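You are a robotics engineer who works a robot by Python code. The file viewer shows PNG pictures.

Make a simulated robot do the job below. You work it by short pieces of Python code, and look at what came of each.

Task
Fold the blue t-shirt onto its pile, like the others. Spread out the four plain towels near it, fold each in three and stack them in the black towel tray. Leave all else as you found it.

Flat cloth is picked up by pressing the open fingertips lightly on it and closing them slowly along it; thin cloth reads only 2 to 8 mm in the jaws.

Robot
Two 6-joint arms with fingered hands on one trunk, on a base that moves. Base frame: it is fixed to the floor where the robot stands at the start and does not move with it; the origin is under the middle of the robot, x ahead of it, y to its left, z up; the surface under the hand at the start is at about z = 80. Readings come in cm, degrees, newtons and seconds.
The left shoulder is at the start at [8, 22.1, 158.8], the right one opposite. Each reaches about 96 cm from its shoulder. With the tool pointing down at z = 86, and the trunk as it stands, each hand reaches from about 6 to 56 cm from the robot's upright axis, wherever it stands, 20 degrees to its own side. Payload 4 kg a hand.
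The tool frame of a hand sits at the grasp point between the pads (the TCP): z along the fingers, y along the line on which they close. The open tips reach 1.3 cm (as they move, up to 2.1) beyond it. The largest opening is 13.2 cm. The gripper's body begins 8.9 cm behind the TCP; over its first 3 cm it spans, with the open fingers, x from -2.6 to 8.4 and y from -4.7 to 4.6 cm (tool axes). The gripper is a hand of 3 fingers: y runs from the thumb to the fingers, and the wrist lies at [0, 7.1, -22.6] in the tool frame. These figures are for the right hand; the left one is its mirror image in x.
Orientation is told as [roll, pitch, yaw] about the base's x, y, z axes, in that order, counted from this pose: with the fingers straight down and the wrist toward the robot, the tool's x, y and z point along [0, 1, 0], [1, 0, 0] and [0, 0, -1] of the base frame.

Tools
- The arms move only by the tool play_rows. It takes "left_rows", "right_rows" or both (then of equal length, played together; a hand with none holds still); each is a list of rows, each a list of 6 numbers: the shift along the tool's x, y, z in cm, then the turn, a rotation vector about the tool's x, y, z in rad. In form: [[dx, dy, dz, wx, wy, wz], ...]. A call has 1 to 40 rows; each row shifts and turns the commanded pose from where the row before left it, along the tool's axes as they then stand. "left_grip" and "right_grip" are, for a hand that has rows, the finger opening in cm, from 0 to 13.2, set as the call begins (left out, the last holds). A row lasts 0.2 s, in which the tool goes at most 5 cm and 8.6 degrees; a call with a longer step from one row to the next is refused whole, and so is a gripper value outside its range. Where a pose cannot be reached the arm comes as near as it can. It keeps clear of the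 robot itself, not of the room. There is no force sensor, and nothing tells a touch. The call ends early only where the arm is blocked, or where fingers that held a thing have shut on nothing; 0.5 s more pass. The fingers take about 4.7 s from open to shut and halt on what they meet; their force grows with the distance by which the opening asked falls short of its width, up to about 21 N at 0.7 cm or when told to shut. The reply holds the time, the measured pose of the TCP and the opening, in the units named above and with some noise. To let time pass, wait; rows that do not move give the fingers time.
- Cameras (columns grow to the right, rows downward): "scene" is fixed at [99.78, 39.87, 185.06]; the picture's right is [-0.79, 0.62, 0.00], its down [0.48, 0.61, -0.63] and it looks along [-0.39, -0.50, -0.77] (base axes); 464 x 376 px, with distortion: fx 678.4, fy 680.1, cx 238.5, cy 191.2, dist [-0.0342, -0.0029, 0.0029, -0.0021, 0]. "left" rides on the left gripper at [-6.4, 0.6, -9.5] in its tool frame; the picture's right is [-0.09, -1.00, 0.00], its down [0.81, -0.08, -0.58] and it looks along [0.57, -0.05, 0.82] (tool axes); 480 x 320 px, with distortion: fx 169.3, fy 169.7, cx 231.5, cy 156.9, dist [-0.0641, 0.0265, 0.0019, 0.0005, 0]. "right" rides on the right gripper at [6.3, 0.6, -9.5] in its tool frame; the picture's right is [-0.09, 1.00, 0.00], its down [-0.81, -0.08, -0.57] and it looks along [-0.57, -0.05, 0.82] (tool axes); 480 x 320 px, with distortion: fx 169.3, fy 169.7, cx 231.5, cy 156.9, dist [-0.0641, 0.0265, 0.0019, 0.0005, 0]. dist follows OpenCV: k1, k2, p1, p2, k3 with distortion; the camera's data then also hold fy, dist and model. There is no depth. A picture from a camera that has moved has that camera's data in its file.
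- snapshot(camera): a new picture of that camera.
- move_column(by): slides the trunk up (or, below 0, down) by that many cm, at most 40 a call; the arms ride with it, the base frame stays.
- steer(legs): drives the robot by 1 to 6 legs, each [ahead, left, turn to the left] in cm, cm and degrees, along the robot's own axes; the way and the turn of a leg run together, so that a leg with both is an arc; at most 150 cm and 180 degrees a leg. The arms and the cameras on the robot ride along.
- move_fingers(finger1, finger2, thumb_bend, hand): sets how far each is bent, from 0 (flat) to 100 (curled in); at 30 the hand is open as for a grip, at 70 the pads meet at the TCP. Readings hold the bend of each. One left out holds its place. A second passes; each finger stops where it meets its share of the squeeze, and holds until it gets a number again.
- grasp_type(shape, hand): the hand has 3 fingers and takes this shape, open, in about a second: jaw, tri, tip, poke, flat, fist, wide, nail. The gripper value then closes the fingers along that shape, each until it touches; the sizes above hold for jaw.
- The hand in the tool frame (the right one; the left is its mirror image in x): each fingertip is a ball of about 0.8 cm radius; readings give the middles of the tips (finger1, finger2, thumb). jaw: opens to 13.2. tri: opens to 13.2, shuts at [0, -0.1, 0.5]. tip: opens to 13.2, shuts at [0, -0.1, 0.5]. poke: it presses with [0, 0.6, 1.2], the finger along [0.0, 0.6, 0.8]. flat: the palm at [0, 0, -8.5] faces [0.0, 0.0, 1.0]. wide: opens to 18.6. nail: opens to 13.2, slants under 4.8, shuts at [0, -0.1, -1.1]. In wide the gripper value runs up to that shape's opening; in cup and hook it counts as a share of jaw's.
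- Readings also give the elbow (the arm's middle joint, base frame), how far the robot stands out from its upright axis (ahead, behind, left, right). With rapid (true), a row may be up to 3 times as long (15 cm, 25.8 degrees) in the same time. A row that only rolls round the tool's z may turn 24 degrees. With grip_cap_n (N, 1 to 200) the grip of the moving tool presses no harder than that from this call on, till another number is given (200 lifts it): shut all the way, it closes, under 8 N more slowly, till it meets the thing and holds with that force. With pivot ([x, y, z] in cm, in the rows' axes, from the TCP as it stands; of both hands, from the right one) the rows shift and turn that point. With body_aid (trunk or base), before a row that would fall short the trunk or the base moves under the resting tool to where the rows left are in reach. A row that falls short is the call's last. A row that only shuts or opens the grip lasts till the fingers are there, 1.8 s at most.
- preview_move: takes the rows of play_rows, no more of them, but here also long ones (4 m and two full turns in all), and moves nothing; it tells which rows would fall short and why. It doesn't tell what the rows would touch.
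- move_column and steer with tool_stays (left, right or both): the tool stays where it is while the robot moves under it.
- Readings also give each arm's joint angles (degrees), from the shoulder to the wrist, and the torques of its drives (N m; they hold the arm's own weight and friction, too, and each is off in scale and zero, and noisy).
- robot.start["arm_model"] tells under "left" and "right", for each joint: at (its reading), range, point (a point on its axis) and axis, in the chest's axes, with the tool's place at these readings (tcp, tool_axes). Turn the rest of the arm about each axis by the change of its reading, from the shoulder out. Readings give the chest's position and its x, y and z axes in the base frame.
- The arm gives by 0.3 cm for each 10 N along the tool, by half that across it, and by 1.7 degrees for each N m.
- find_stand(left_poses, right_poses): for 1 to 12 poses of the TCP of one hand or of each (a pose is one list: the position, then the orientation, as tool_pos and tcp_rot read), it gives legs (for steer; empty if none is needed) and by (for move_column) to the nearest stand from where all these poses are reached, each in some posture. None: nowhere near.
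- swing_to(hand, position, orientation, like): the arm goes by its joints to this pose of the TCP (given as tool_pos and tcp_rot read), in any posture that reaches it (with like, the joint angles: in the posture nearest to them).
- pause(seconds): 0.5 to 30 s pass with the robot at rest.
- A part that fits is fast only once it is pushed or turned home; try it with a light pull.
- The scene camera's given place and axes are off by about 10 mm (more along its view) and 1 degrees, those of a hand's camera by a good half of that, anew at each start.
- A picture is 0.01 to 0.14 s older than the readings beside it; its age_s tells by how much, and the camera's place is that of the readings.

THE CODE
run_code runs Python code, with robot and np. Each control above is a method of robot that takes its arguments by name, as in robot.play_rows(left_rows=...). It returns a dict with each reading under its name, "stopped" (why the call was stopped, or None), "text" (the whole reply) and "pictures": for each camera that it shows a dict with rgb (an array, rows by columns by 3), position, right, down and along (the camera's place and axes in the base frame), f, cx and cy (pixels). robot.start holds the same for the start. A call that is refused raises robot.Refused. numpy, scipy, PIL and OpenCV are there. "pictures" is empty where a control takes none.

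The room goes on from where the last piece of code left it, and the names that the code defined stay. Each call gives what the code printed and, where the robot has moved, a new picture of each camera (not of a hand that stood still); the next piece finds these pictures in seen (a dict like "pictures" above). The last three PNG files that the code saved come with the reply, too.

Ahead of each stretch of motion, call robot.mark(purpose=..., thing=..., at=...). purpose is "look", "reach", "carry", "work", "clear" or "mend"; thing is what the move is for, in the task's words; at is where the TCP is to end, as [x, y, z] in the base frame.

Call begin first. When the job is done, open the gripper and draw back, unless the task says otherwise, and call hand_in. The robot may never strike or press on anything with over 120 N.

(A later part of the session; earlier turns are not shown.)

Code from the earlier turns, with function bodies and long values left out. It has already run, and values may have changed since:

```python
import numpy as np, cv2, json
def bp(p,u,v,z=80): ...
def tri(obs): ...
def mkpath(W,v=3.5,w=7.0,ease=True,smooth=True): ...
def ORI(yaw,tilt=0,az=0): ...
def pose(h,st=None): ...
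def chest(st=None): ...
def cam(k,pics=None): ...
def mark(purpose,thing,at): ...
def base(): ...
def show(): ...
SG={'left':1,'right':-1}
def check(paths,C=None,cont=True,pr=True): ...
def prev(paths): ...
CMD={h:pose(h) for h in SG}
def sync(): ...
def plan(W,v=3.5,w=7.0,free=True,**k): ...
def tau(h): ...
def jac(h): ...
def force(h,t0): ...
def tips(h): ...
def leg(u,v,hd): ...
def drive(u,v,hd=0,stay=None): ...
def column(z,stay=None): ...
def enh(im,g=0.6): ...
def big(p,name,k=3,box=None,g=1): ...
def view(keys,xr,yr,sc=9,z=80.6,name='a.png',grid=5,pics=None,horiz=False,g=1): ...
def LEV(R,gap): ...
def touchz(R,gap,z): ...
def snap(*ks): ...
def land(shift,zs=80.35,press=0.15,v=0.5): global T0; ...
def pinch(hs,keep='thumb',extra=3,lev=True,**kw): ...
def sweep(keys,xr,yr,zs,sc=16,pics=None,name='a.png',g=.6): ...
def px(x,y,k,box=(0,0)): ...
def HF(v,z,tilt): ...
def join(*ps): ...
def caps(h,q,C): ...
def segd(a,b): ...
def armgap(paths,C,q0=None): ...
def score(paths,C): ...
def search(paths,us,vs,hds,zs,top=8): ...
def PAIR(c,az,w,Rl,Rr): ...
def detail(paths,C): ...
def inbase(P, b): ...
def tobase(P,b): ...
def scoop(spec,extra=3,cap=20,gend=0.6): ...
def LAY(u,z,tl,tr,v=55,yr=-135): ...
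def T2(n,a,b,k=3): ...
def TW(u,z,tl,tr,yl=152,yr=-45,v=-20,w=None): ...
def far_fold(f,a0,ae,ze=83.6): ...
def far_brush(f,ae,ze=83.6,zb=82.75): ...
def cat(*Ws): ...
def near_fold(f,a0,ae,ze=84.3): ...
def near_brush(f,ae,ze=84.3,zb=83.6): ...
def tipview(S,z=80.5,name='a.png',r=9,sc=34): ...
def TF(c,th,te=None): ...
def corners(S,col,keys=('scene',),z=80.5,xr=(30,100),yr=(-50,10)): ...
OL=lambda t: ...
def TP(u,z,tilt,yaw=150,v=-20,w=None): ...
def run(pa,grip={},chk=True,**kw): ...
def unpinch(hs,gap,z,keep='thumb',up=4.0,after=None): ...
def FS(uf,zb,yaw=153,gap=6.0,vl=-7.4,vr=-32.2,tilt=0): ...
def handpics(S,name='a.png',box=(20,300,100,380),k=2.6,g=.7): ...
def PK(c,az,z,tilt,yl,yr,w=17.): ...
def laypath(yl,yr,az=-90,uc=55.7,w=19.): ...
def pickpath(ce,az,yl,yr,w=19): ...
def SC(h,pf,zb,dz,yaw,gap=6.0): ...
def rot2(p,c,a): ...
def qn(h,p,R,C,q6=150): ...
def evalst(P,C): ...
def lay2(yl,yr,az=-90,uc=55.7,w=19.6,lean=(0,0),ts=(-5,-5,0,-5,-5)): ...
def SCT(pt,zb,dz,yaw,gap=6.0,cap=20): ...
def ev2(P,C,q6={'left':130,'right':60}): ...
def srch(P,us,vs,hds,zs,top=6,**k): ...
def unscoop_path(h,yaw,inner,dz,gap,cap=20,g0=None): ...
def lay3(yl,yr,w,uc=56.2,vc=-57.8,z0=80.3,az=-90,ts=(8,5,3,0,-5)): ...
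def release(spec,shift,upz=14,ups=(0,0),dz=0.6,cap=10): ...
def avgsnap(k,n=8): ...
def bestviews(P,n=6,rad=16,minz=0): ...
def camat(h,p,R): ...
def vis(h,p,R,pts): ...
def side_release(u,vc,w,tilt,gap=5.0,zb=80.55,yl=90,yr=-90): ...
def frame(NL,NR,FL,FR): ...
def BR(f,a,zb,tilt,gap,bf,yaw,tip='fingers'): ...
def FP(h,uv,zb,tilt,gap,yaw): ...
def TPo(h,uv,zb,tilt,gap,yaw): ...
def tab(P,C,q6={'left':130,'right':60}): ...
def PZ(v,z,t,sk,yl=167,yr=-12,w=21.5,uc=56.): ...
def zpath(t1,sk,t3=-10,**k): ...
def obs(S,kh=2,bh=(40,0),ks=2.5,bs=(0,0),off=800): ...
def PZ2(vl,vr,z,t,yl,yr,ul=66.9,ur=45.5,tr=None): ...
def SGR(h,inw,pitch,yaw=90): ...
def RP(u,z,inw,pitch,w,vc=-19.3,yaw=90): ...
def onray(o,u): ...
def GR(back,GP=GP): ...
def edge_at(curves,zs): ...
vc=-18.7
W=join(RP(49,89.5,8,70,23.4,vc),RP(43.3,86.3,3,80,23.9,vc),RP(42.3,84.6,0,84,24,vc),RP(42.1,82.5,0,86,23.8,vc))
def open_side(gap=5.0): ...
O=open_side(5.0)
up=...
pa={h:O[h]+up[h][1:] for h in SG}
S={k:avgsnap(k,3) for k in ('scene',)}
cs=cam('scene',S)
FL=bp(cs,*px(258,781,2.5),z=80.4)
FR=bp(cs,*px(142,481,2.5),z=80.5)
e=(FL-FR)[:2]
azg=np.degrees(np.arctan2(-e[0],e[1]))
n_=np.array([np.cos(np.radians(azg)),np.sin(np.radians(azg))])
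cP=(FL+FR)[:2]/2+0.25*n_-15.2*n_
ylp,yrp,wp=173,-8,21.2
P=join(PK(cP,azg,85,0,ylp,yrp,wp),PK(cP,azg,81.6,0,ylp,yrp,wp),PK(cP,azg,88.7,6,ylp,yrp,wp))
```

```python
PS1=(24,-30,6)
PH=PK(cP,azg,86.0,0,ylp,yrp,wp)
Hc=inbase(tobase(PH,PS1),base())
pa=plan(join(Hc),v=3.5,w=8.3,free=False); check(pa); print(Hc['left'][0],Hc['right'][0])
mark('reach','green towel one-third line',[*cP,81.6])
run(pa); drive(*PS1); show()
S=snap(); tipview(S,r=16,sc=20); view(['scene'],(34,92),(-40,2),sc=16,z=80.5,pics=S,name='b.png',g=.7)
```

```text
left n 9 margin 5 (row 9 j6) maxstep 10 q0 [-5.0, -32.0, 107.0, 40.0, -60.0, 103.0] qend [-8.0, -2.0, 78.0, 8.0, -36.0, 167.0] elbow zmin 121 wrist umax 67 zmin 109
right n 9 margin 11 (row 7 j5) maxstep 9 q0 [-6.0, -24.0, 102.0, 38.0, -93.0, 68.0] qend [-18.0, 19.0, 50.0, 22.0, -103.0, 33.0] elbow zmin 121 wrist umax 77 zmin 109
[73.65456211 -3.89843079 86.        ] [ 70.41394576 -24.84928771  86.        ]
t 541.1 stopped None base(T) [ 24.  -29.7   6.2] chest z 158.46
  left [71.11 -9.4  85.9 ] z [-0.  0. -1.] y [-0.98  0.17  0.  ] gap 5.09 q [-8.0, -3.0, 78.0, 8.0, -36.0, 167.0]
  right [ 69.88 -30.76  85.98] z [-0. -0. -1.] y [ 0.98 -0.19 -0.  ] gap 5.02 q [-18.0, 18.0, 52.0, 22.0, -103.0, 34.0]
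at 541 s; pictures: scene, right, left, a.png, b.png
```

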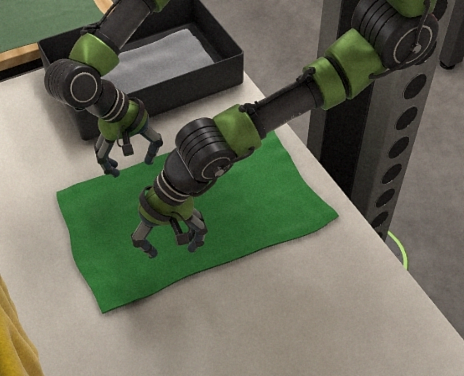

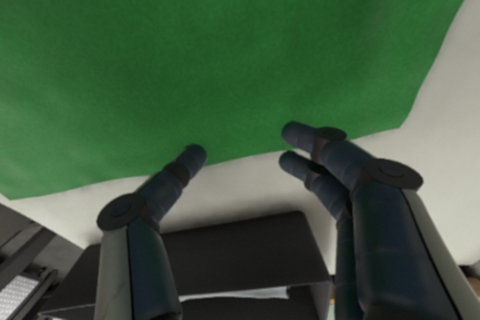

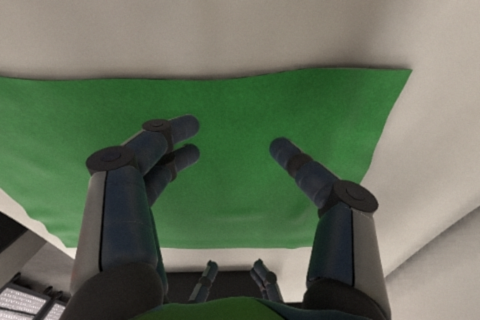

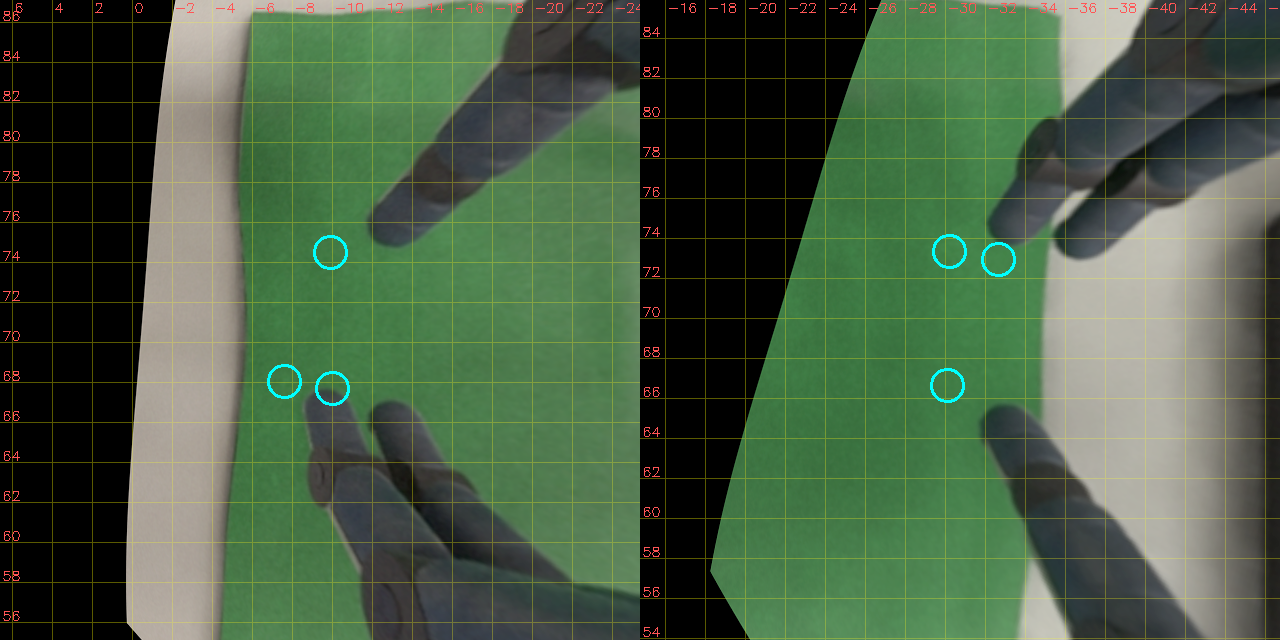

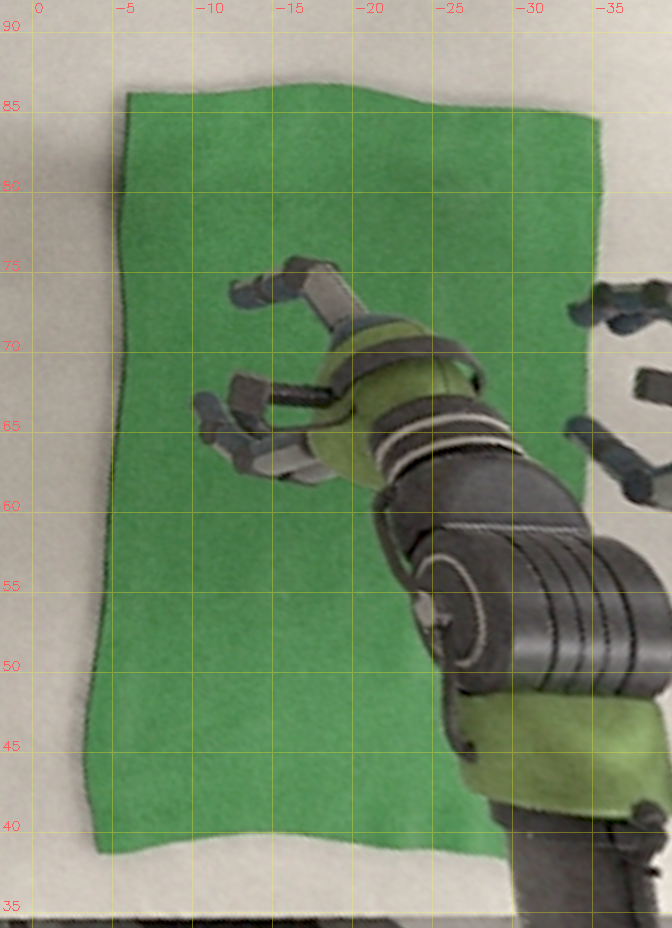

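```python
land({'left':(0.1,-0.1),'right':(0.15,-0.1)},zs=80.5,press=0.26)
mark('work','green towel: pinch it on the one-third line',[*cP,81.7])
pinch(['left','right'],keep='none')
cc=(pose('left')[0]+pose('right')[0])[:2]/2; wp=float(np.linalg.norm((pose('left')[0]-pose('right')[0])[:2]))-0.4; print(cc,wp)
W=join(PK(cc,azg-2,88.7,7,ylp,yrp,wp))
pa=plan(W,v=2,free=False); check(pa)
mark('work','green towel: lift it on the one-third line',[*cc,88.7])
run(pa); show()
S=snap(); handpics(S,box=(0,300,60,420),k=2.2,g=.6); big(S['scene'],'s.png',2.5)
```

```text
left cmd [71.21 -9.5  81.58] meas [71.21 -9.62 81.71] F [-3.8  0.6  7. ] tips z [81.17 81.2  81.27]
right cmd [ 70.03 -30.86  81.56] meas [ 70.08 -30.95  81.7 ] F [-0.3 -0.6  1.4] tips z [81.25 81.19 81.37]
left gap 0.0 bend [70.0, 70.0, 70.0] pos [71.22 -9.62 81.82] F [-3.1 -0.2  6.1]
right gap 0.26 bend [70.0, 71.0, 68.0] pos [ 70.14 -30.94  81.77] F [0.2 0.9 1.2]
[ 70.67979614 -20.27978162] 20.952482291293443
left n 6 margin 7 (row 0 j6) maxstep 4 q0 [-8.0, 1.0, 66.0, 10.0, -28.0, 165.0] qend [-8.0, -7.0, 85.0, 12.0, -33.0, 162.0] elbow zmin 121 wrist umax 64 zmin 104
right n 6 margin 8 (row 0 j3) maxstep 10 q0 [-18.0, 28.0, 26.0, 22.0, -89.0, 28.0] qend [-19.0, 11.0, 67.0, 21.0, -104.0, 39.0] elbow zmin 122 wrist umax 77 zmin 104
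t 551.6 stopped None base(T) [ 24.  -29.7   6.2] chest z 158.46
  left [71.48 -9.95 88.75] z [ 0.12 -0.01 -0.99] y [-0.97  0.21 -0.12] gap 0.0 q [-8.0, -7.0, 86.0, 12.0, -33.0, 162.0]
  right [ 69.7  -30.86  88.72] z [ 0.12 -0.01 -0.99] y [ 0.97 -0.22  0.12] gap 0.26 q [-20.0, 10.0, 69.0, 21.0, -104.0, 39.0]
at 552 s; pictures: scene, right, left, a.png, s.png
```

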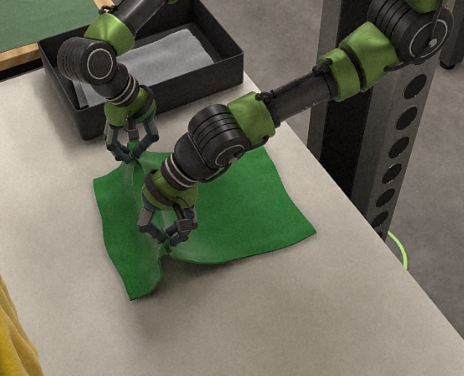

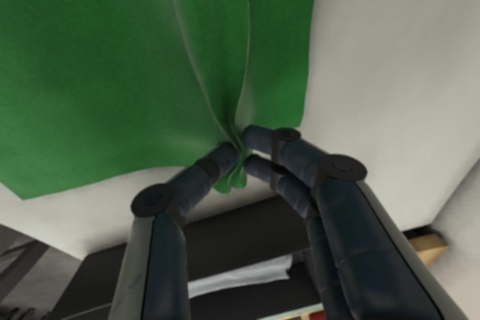

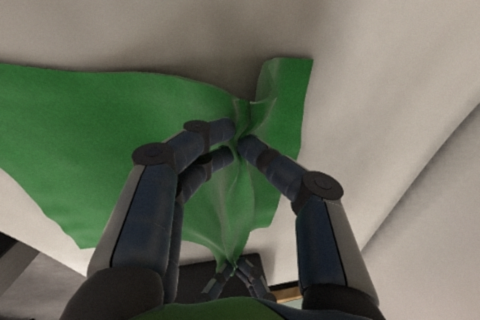

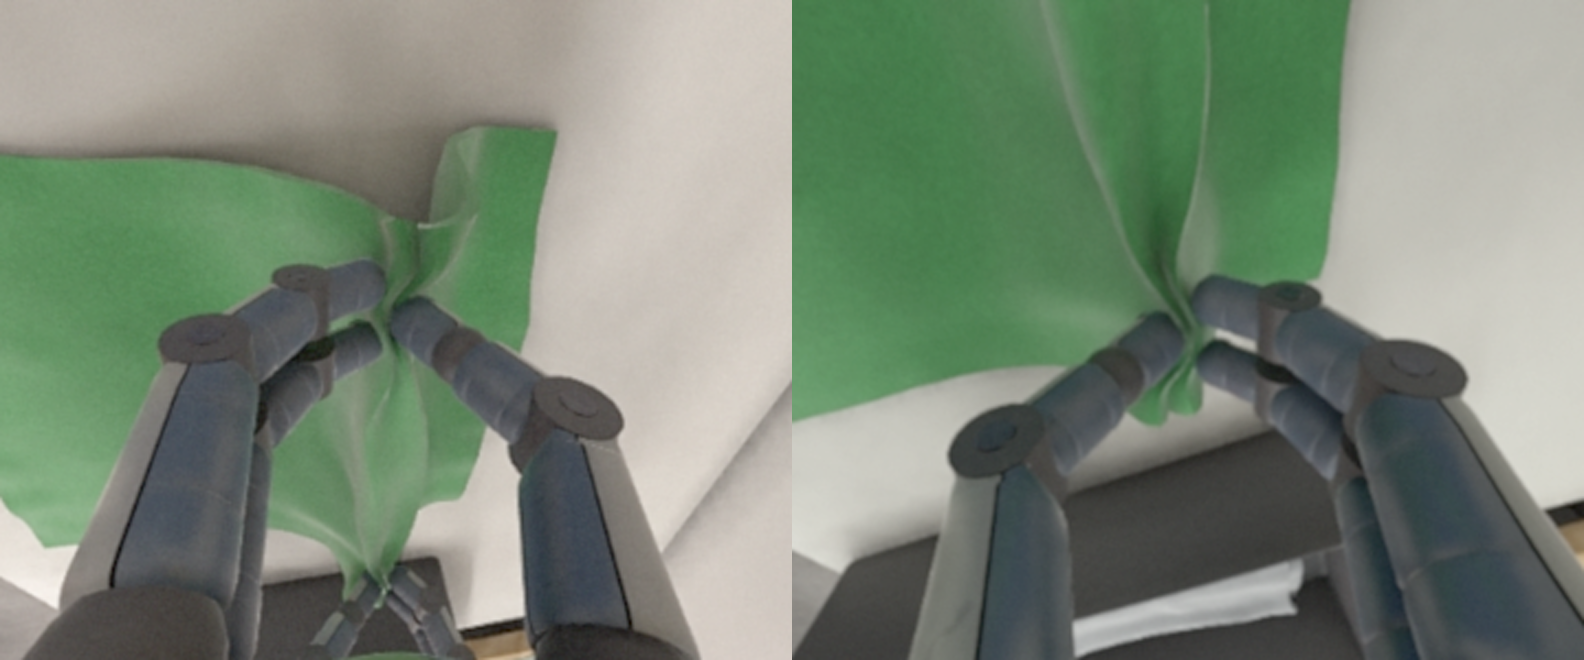

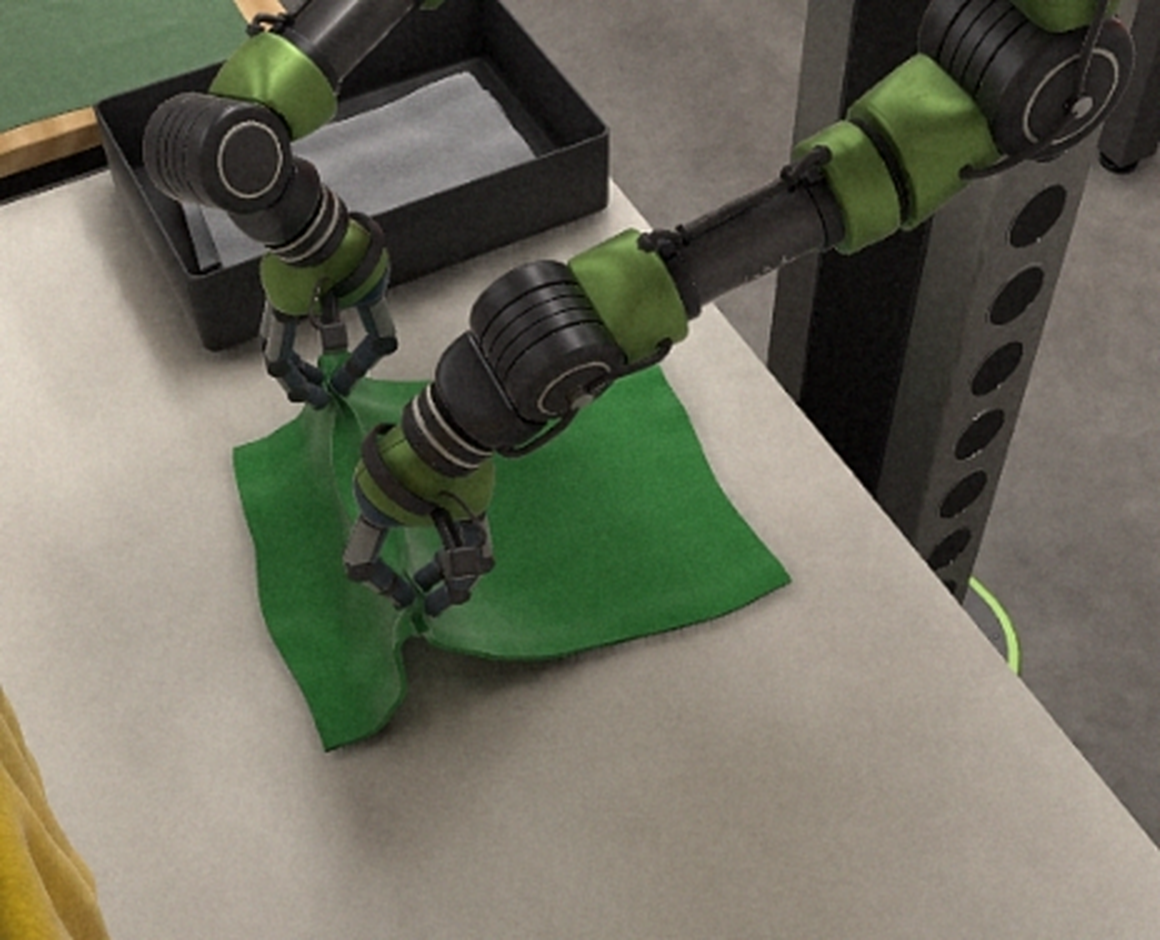

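```python
import inspect
show()
print(wp,ylp,yrp,azg,cc)
```

```text
t 551.6 stopped None base(T) [ 24.  -29.7   6.2] chest z 158.46
  left [71.48 -9.95 88.75] z [ 0.12 -0.01 -0.99] y [-0.97  0.21 -0.12] gap 0.0 q [-8.0, -7.0, 86.0, 12.0, -33.0, 162.0]
  right [ 69.7  -30.86  88.72] z [ 0.12 -0.01 -0.99] y [ 0.97 -0.22  0.12] gap 0.26 q [-20.0, 10.0, 69.0, 21.0, -104.0, 39.0]
20.952482291293443 173 -8 -3.042661485242467 [ 70.67979614 -20.27978162]
at 552 s; pictures: none, as the robot has not moved
```

```python
TS=(15,-34,-42)
H=PZ(-64,121.5,16,16,yl=168,yr=-22,w=wp); Hc=inbase(tobase(H,TS),base())
print({h:Hc[h][0].round(1) for h in Hc})
W=join(PK((72,-20),-16,99,16,167,-16,wp),PK((72.5,-20),-30,111,24,168,-20,wp),Hc)
pa=plan(W,v=3.5,free=False)
print(check(pa), prev({h:pa[h][:41] for h in pa})[:200])
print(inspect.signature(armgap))
try: print(armgap(pa))
except Exception as e: print(e)
S=snap(); big(S['scene'],'a.png',2.5); handpics(S,'b.png')
```

```text
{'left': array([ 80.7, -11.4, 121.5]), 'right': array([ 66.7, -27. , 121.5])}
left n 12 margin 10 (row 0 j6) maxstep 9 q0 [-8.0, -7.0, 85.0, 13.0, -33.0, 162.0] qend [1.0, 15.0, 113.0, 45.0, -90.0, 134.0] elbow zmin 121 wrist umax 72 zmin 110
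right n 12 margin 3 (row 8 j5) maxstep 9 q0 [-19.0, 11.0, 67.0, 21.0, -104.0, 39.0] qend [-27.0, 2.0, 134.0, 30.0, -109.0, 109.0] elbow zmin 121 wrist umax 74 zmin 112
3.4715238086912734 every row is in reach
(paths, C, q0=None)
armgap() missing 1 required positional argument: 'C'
at 552 s; pictures: scene, a.png, b.png
```

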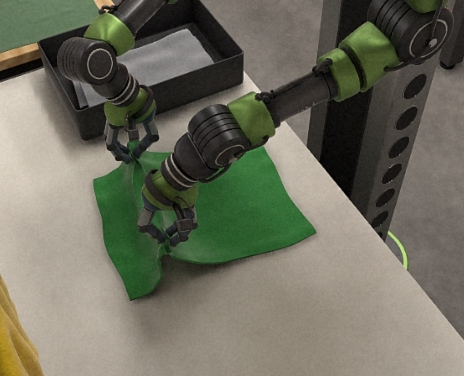

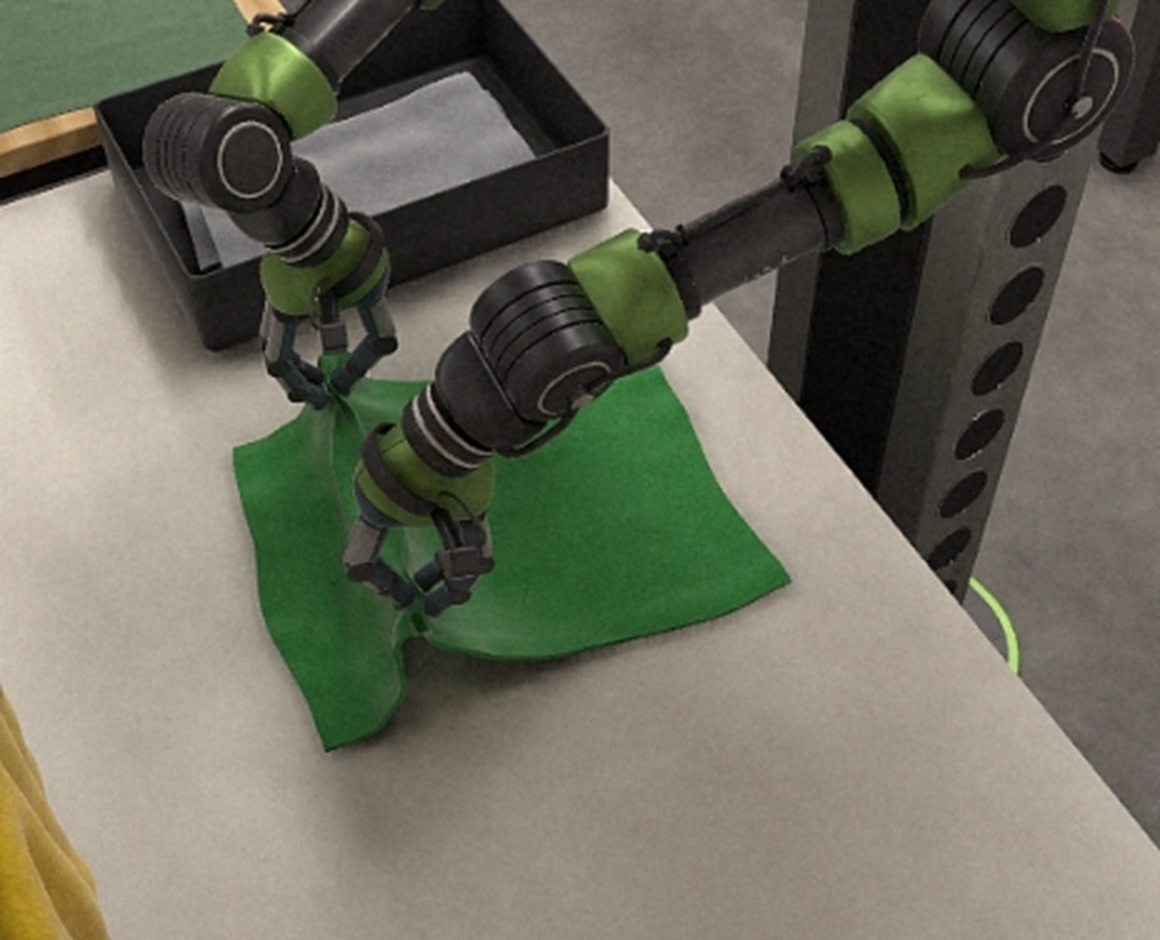

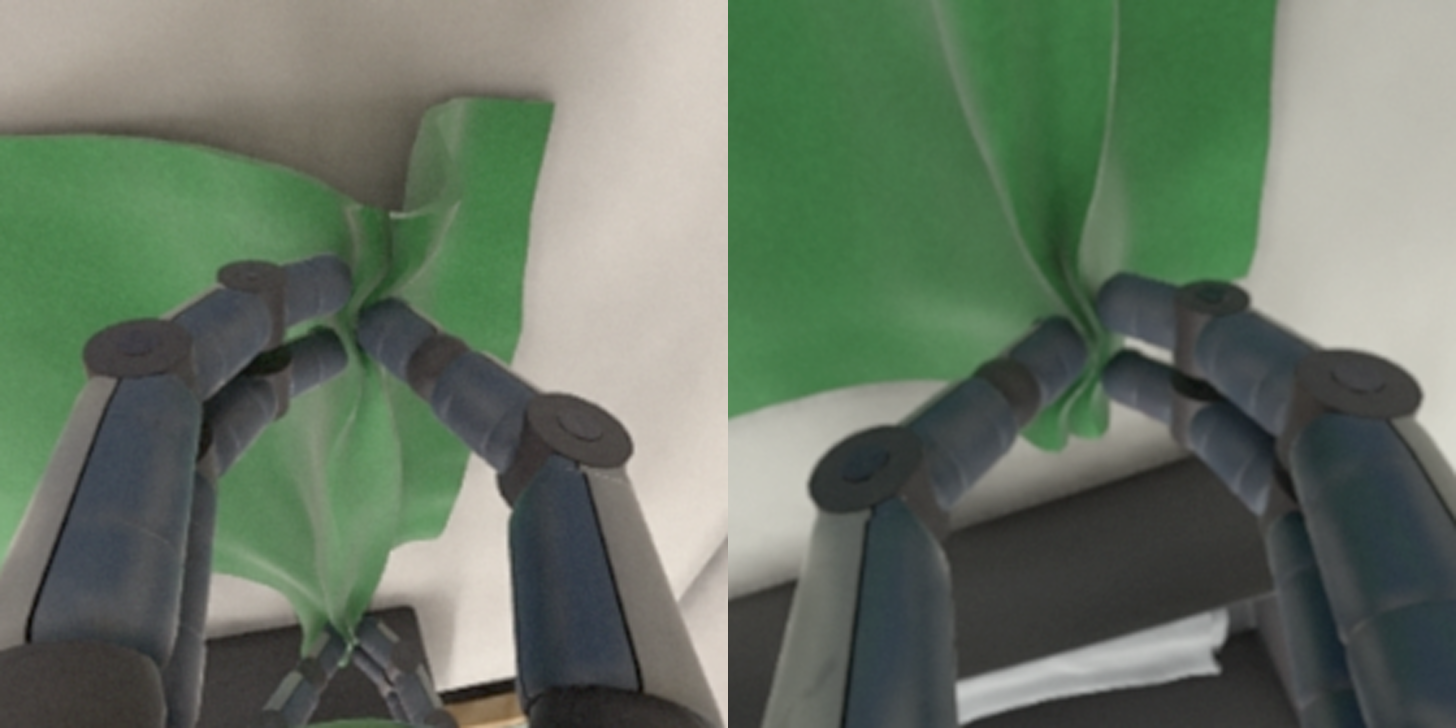

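```python
print(armgap(pa,chest()))
mark('carry','green towel',(Hc['left'][0]+Hc['right'][0])/2)
r=run(pa); show()
S=snap(); big(S['scene'],'a.png',2.5); handpics(S,'b.png',box=(0,320,60,420),k=2.2)
```

```text
7.982229236482626
t 554.6 stopped None base(T) [ 24.  -29.7   6.2] chest z 158.46
  left [ 80.52 -11.6  121.58] z [ 0.2  -0.18 -0.96] y [-0.56  0.78 -0.27] gap 0.0 q [1.0, 14.0, 114.0, 45.0, -91.0, 134.0]
  right [ 66.64 -27.22 121.55] z [ 0.38  0.02 -0.92] y [ 0.38 -0.92  0.14] gap 0.29 q [-27.0, 2.0, 135.0, 30.0, -109.0, 109.0]
at 555 s; pictures: scene, right, left, a.png, b.png
```

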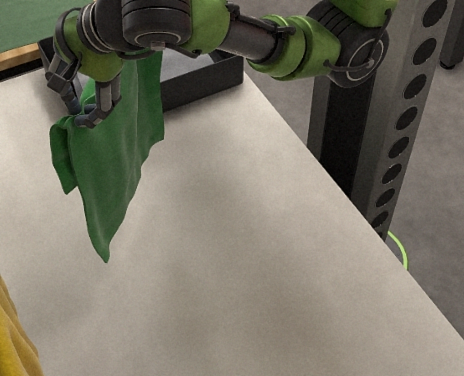

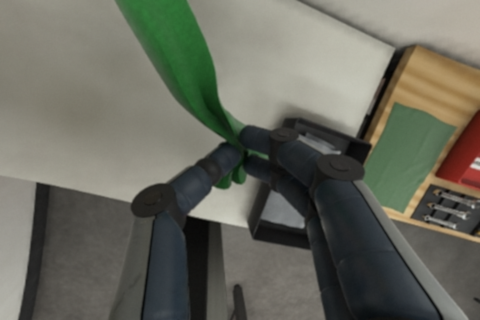

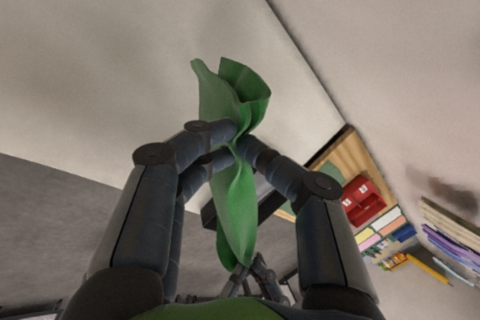

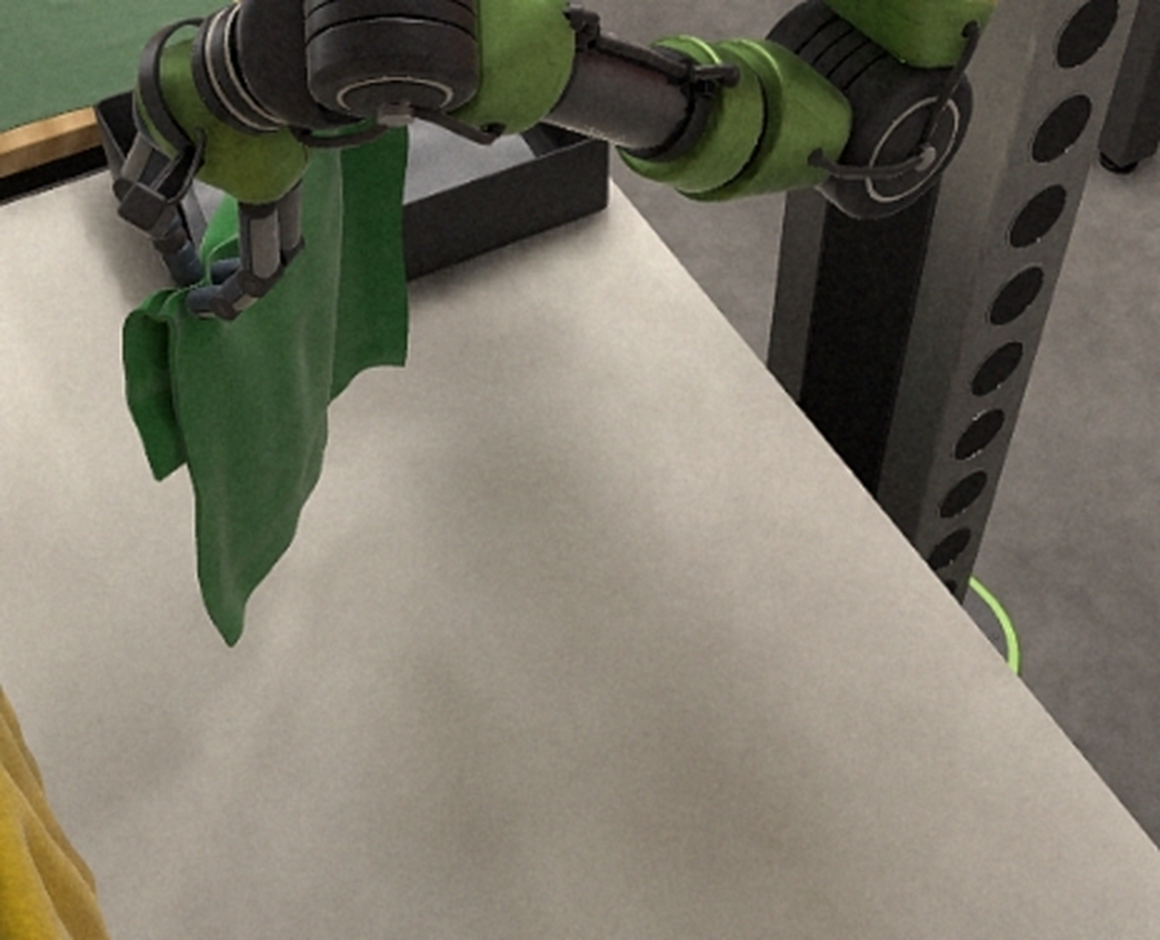

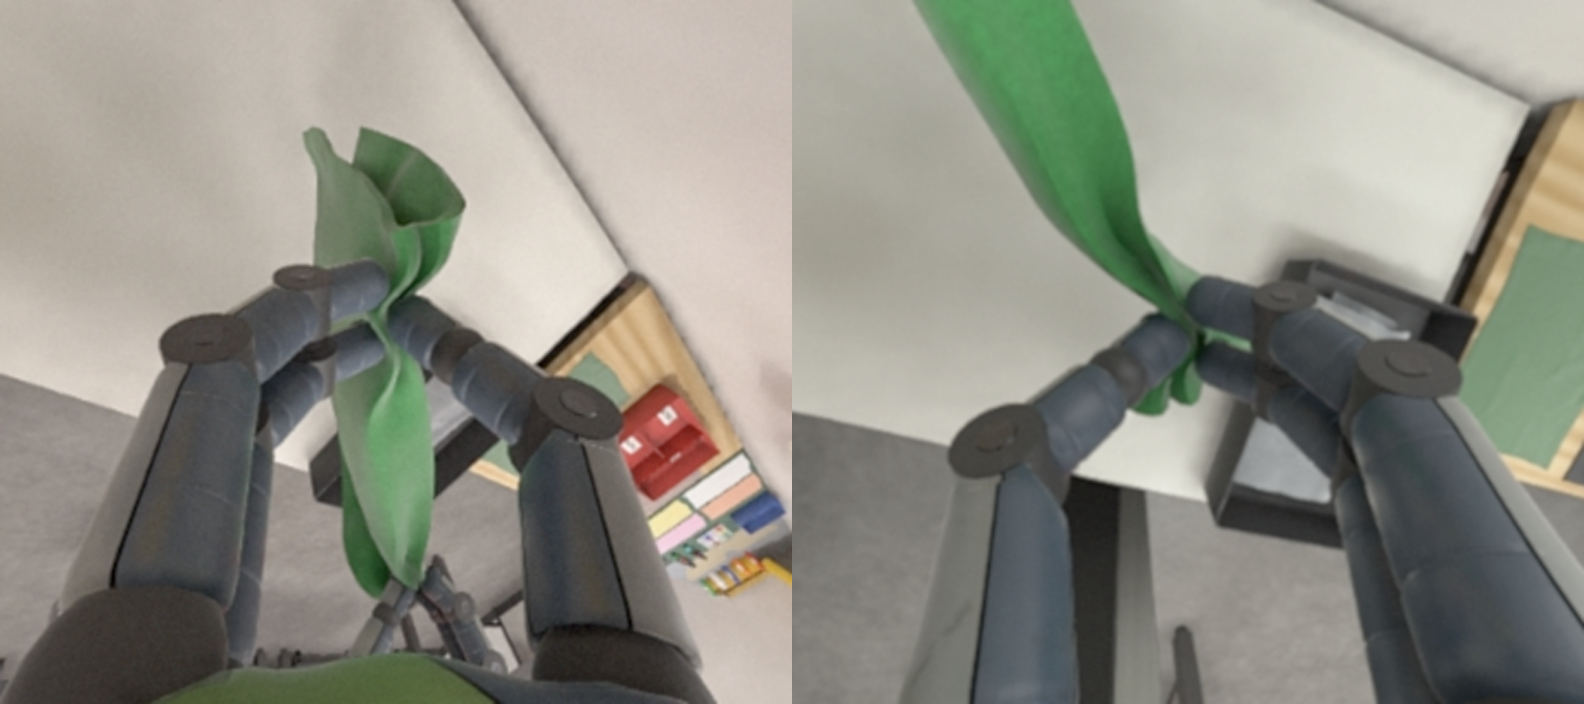

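```python
PL,PR,PS=obs(S,kh=2.2,bh=(60,0),off=792)
print('long',tri([PL(308,130),PS(232,645)]) if False else tri(PL(308,130),PS(232,645)))
print('short',tri(PL(362,128),PS(160,480)))
```

```text
Traceback (most recent call last):
  File "code191", line 2, in <module>
    print('long',tri([PL(308,130),PS(232,645)]) if False else tri(PL(308,130),PS(232,645)))
                                                              ~~~^^^^^^^^^^^^^^^^^^^^^^^^^
TypeError: tri() takes 1 positional argument but 2 were given
at 555 s; pictures: none, as the robot has not moved
```

```python
print('long',tri([PL(308,130),PS(232,645)]))
print('short',tri([PL(362,128),PS(160,480)]))
```

```text
long (array([ 84.51182754, -10.14708804,  90.98476197]), [array([0., 0.]), array([0., 0.])])
short (array([ 85.78457515, -10.10788794, 109.11056503]), [array([-0.8,  0.5]), array([-0.8,  0. ])])
at 555 s; pictures: none, as the robot has not moved
```

```python
mark('carry','green towel',(56,-64,121.5))
r=drive(*TS); show()
S=snap(); big(S['scene'],'a.png',4,box=(0,0,290,200)); handpics(S,'b.png',box=(0,320,60,420),k=2.2)
```

```text
t 558.3 stopped None base(T) [ 15.3 -34.6 -42.4] chest z 158.46
  left [ 66.2  -64.19 121.58] z [-0.   -0.27 -0.96] y [ 0.21  0.94 -0.27] gap 0.0 q [1.0, 14.0, 114.0, 45.0, -91.0, 134.0]
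  right [ 45.33 -64.13 121.54] z [ 0.26 -0.28 -0.92] y [-0.43 -0.89  0.14] gap 0.26 q [-27.0, 2.0, 135.0, 30.0, -109.0, 109.0]
at 559 s; pictures: scene, right, left, a.png, b.png
```

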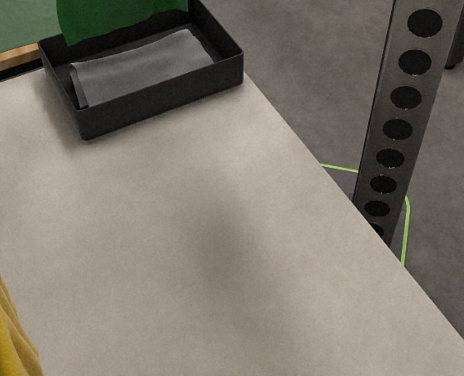

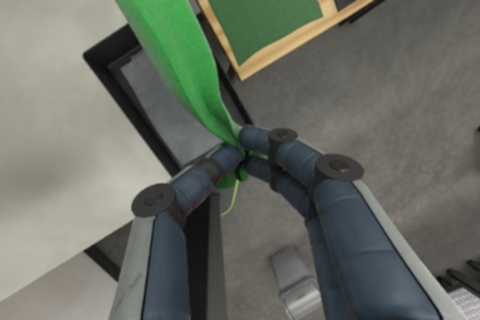

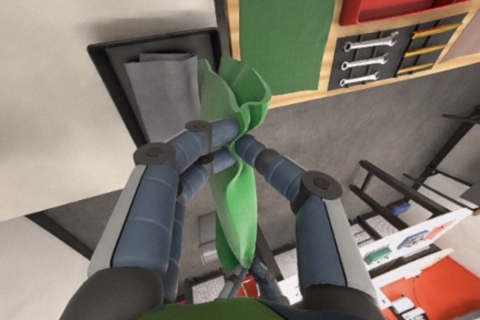

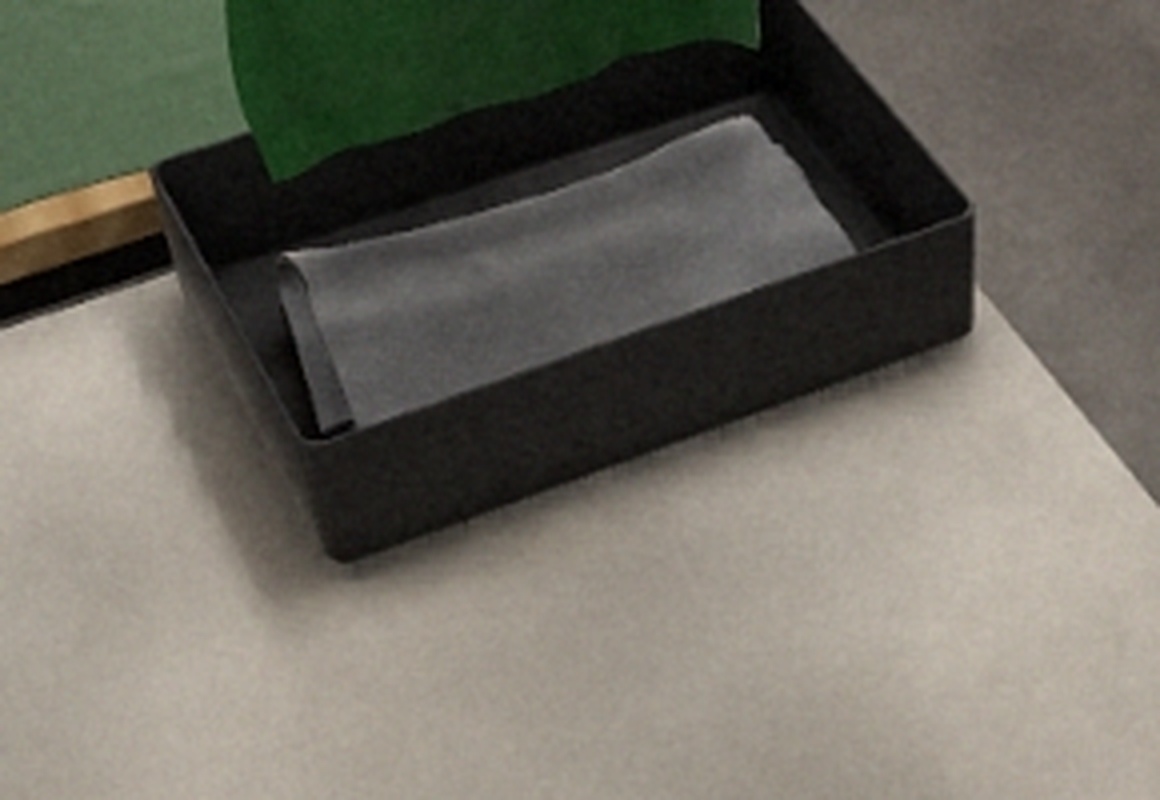

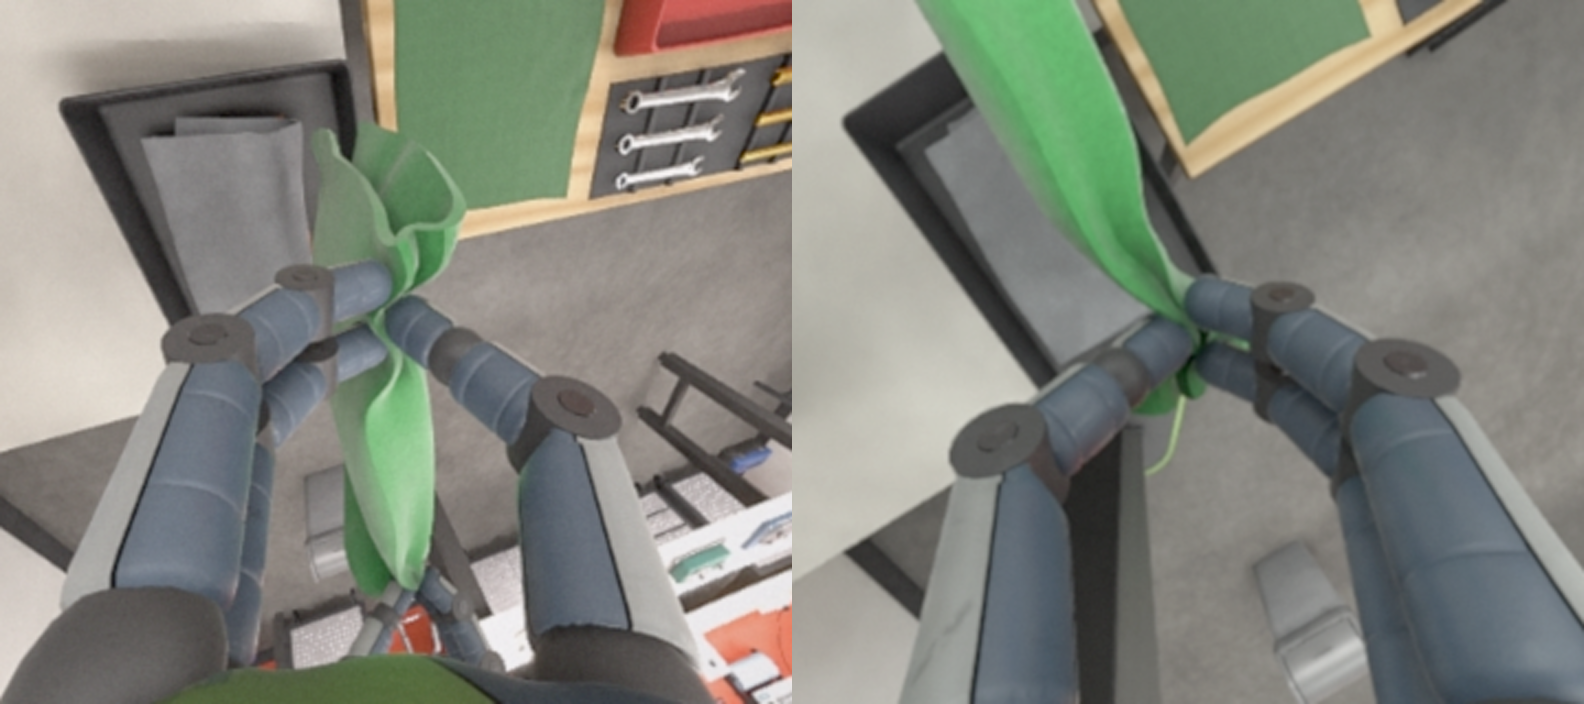

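```python
PL,PR,PS=obs(S,kh=2.2,bh=(60,0),ks=4,off=792)
print('long L',tri([PL(320,130),PS(277,181)]))
for z in (90.5,91,91.5): print(z,[bp(*PS(*q),z=z).round(1) for q in [(277,181),(340,150),(410,136),(500,102),(590,76),(640,55),(700,43),(760,50)]])
print('grey far loop',tri([PL(300,122),PS(283,255)]))
print('grey top corner', tri([PL(142,138),PR(925,148)]))
for z in (85,86,): print(z,[bp(*PS(*q),z=z).round(1) for q in [(290,252),(400,235),(520,200),(620,165),(700,125),(750,116)]])
```

```text
long L (array([ 69.29061453, -67.75668035,  88.05185568]), [array([0.1, 1.2]), array([-1.1,  0.3])])
90.5 [array([ 69.6, -64.6,  90.5]), array([ 65.7, -65.5,  90.5]), array([ 61.9, -64.8,  90.5]), array([ 56.4, -65.2,  90.5]), array([ 51.1, -65. ,  90.5]), array([ 47.8, -65.4,  90.5]), array([ 44.3, -64.8,  90.5]), array([ 41.6, -62.5,  90.5])]
91 [array([ 69.8, -64. ,  91. ]), array([ 65.9, -64.8,  91. ]), array([ 62.1, -64.1,  91. ]), array([ 56.6, -64.6,  91. ]), array([ 51.3, -64.3,  91. ]), array([ 48. , -64.7,  91. ]), array([ 44.6, -64.1,  91. ]), array([ 41.9, -61.9,  91. ])]
91.5 [array([ 69.9, -63.4,  91.5]), array([ 66. , -64.2,  91.5]), array([ 62.2, -63.5,  91.5]), array([ 56.8, -63.9,  91.5]), array([ 51.5, -63.7,  91.5]), array([ 48.3, -64.1,  91.5]), array([ 44.8, -63.5,  91.5]), array([ 42.2, -61.3,  91.5])]
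grey far loop (array([ 70.16956879, -66.24998858,  84.23442965]), [array([0.1, 0.9]), array([-0.8,  0.2])])
grey top corner (array([ 71.37817007, -50.20185364,  84.10891702]), [array([ 0.7, -0.1]), array([-0.5,  0.3])])
85 [array([ 69.7, -65.4,  85. ]), array([ 63.8, -63.8,  85. ]), array([ 56.7, -63.4,  85. ]), array([ 50.4, -63.5,  85. ]), array([ 44.9, -64.6,  85. ]), array([ 41.9, -64. ,  85. ])]
86 [array([ 70. , -64.1,  86. ]), array([ 64.1, -62.6,  86. ]), array([ 57.1, -62.2,  86. ]), array([ 50.9, -62.3,  86. ]), array([ 45.3, -63.4,  86. ]), array([ 42.4, -62.8,  86. ])]
at 559 s; pictures: none, as the robot has not moved
```

```python
W=join(*[PZ(v,z,t,s,yl=168,yr=y,w=wp,uc=56.2) for v,z,t,s,y in [(-64.0,116.9,12,13,-21),(-61.4,114.4,9,11,-20),(-58.2,111.2,5,8,-18),(-52.9,105.0,-4,3,-15),(-49.1,99.9,-15,0,-13)]])
pa=plan(W,v=1.6,free=False); check(pa); print(armgap(pa,chest()))
mark('work','green towel',(56.2,-49.1,99.9))
r=run(pa); show()
S=snap(); big(S['scene'],'a.png',4,box=(0,0,290,200)); handpics(S,'b.png',box=(0,320,60,420),k=2.2)
```

```text
left n 20 margin 24 (row 17 j5) maxstep 2 q0 [1.0, 15.0, 113.0, 45.0, -90.0, 134.0] qend [4.0, 4.0, 96.0, 24.0, -91.0, 119.0] elbow zmin 121 wrist umax 68 zmin 123
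right n 20 margin 6 (row 0 j5) maxstep 3 q0 [-27.0, 2.0, 135.0, 30.0, -109.0, 109.0] qend [-34.0, 0.0, 94.0, 55.0, -91.0, 99.0] elbow zmin 121 wrist umax 44 zmin 120
8.170024868019599
t 563.9 stopped None base(T) [ 15.3 -34.6 -42.4] chest z 158.46
  left [ 66.74 -49.06  99.9 ] z [-0.    0.26 -0.97] y [0.21 0.95 0.25] gap 0.0 q [5.0, 4.0, 97.0, 24.0, -91.0, 119.0]
  right [ 45.83 -49.04  99.87] z [ 0.    0.26 -0.97] y [-0.22 -0.94 -0.25] gap 0.26 q [-34.0, -0.0, 95.0, 55.0, -91.0, 99.0]
at 564 s; pictures: scene, right, left, a.png, b.png
```

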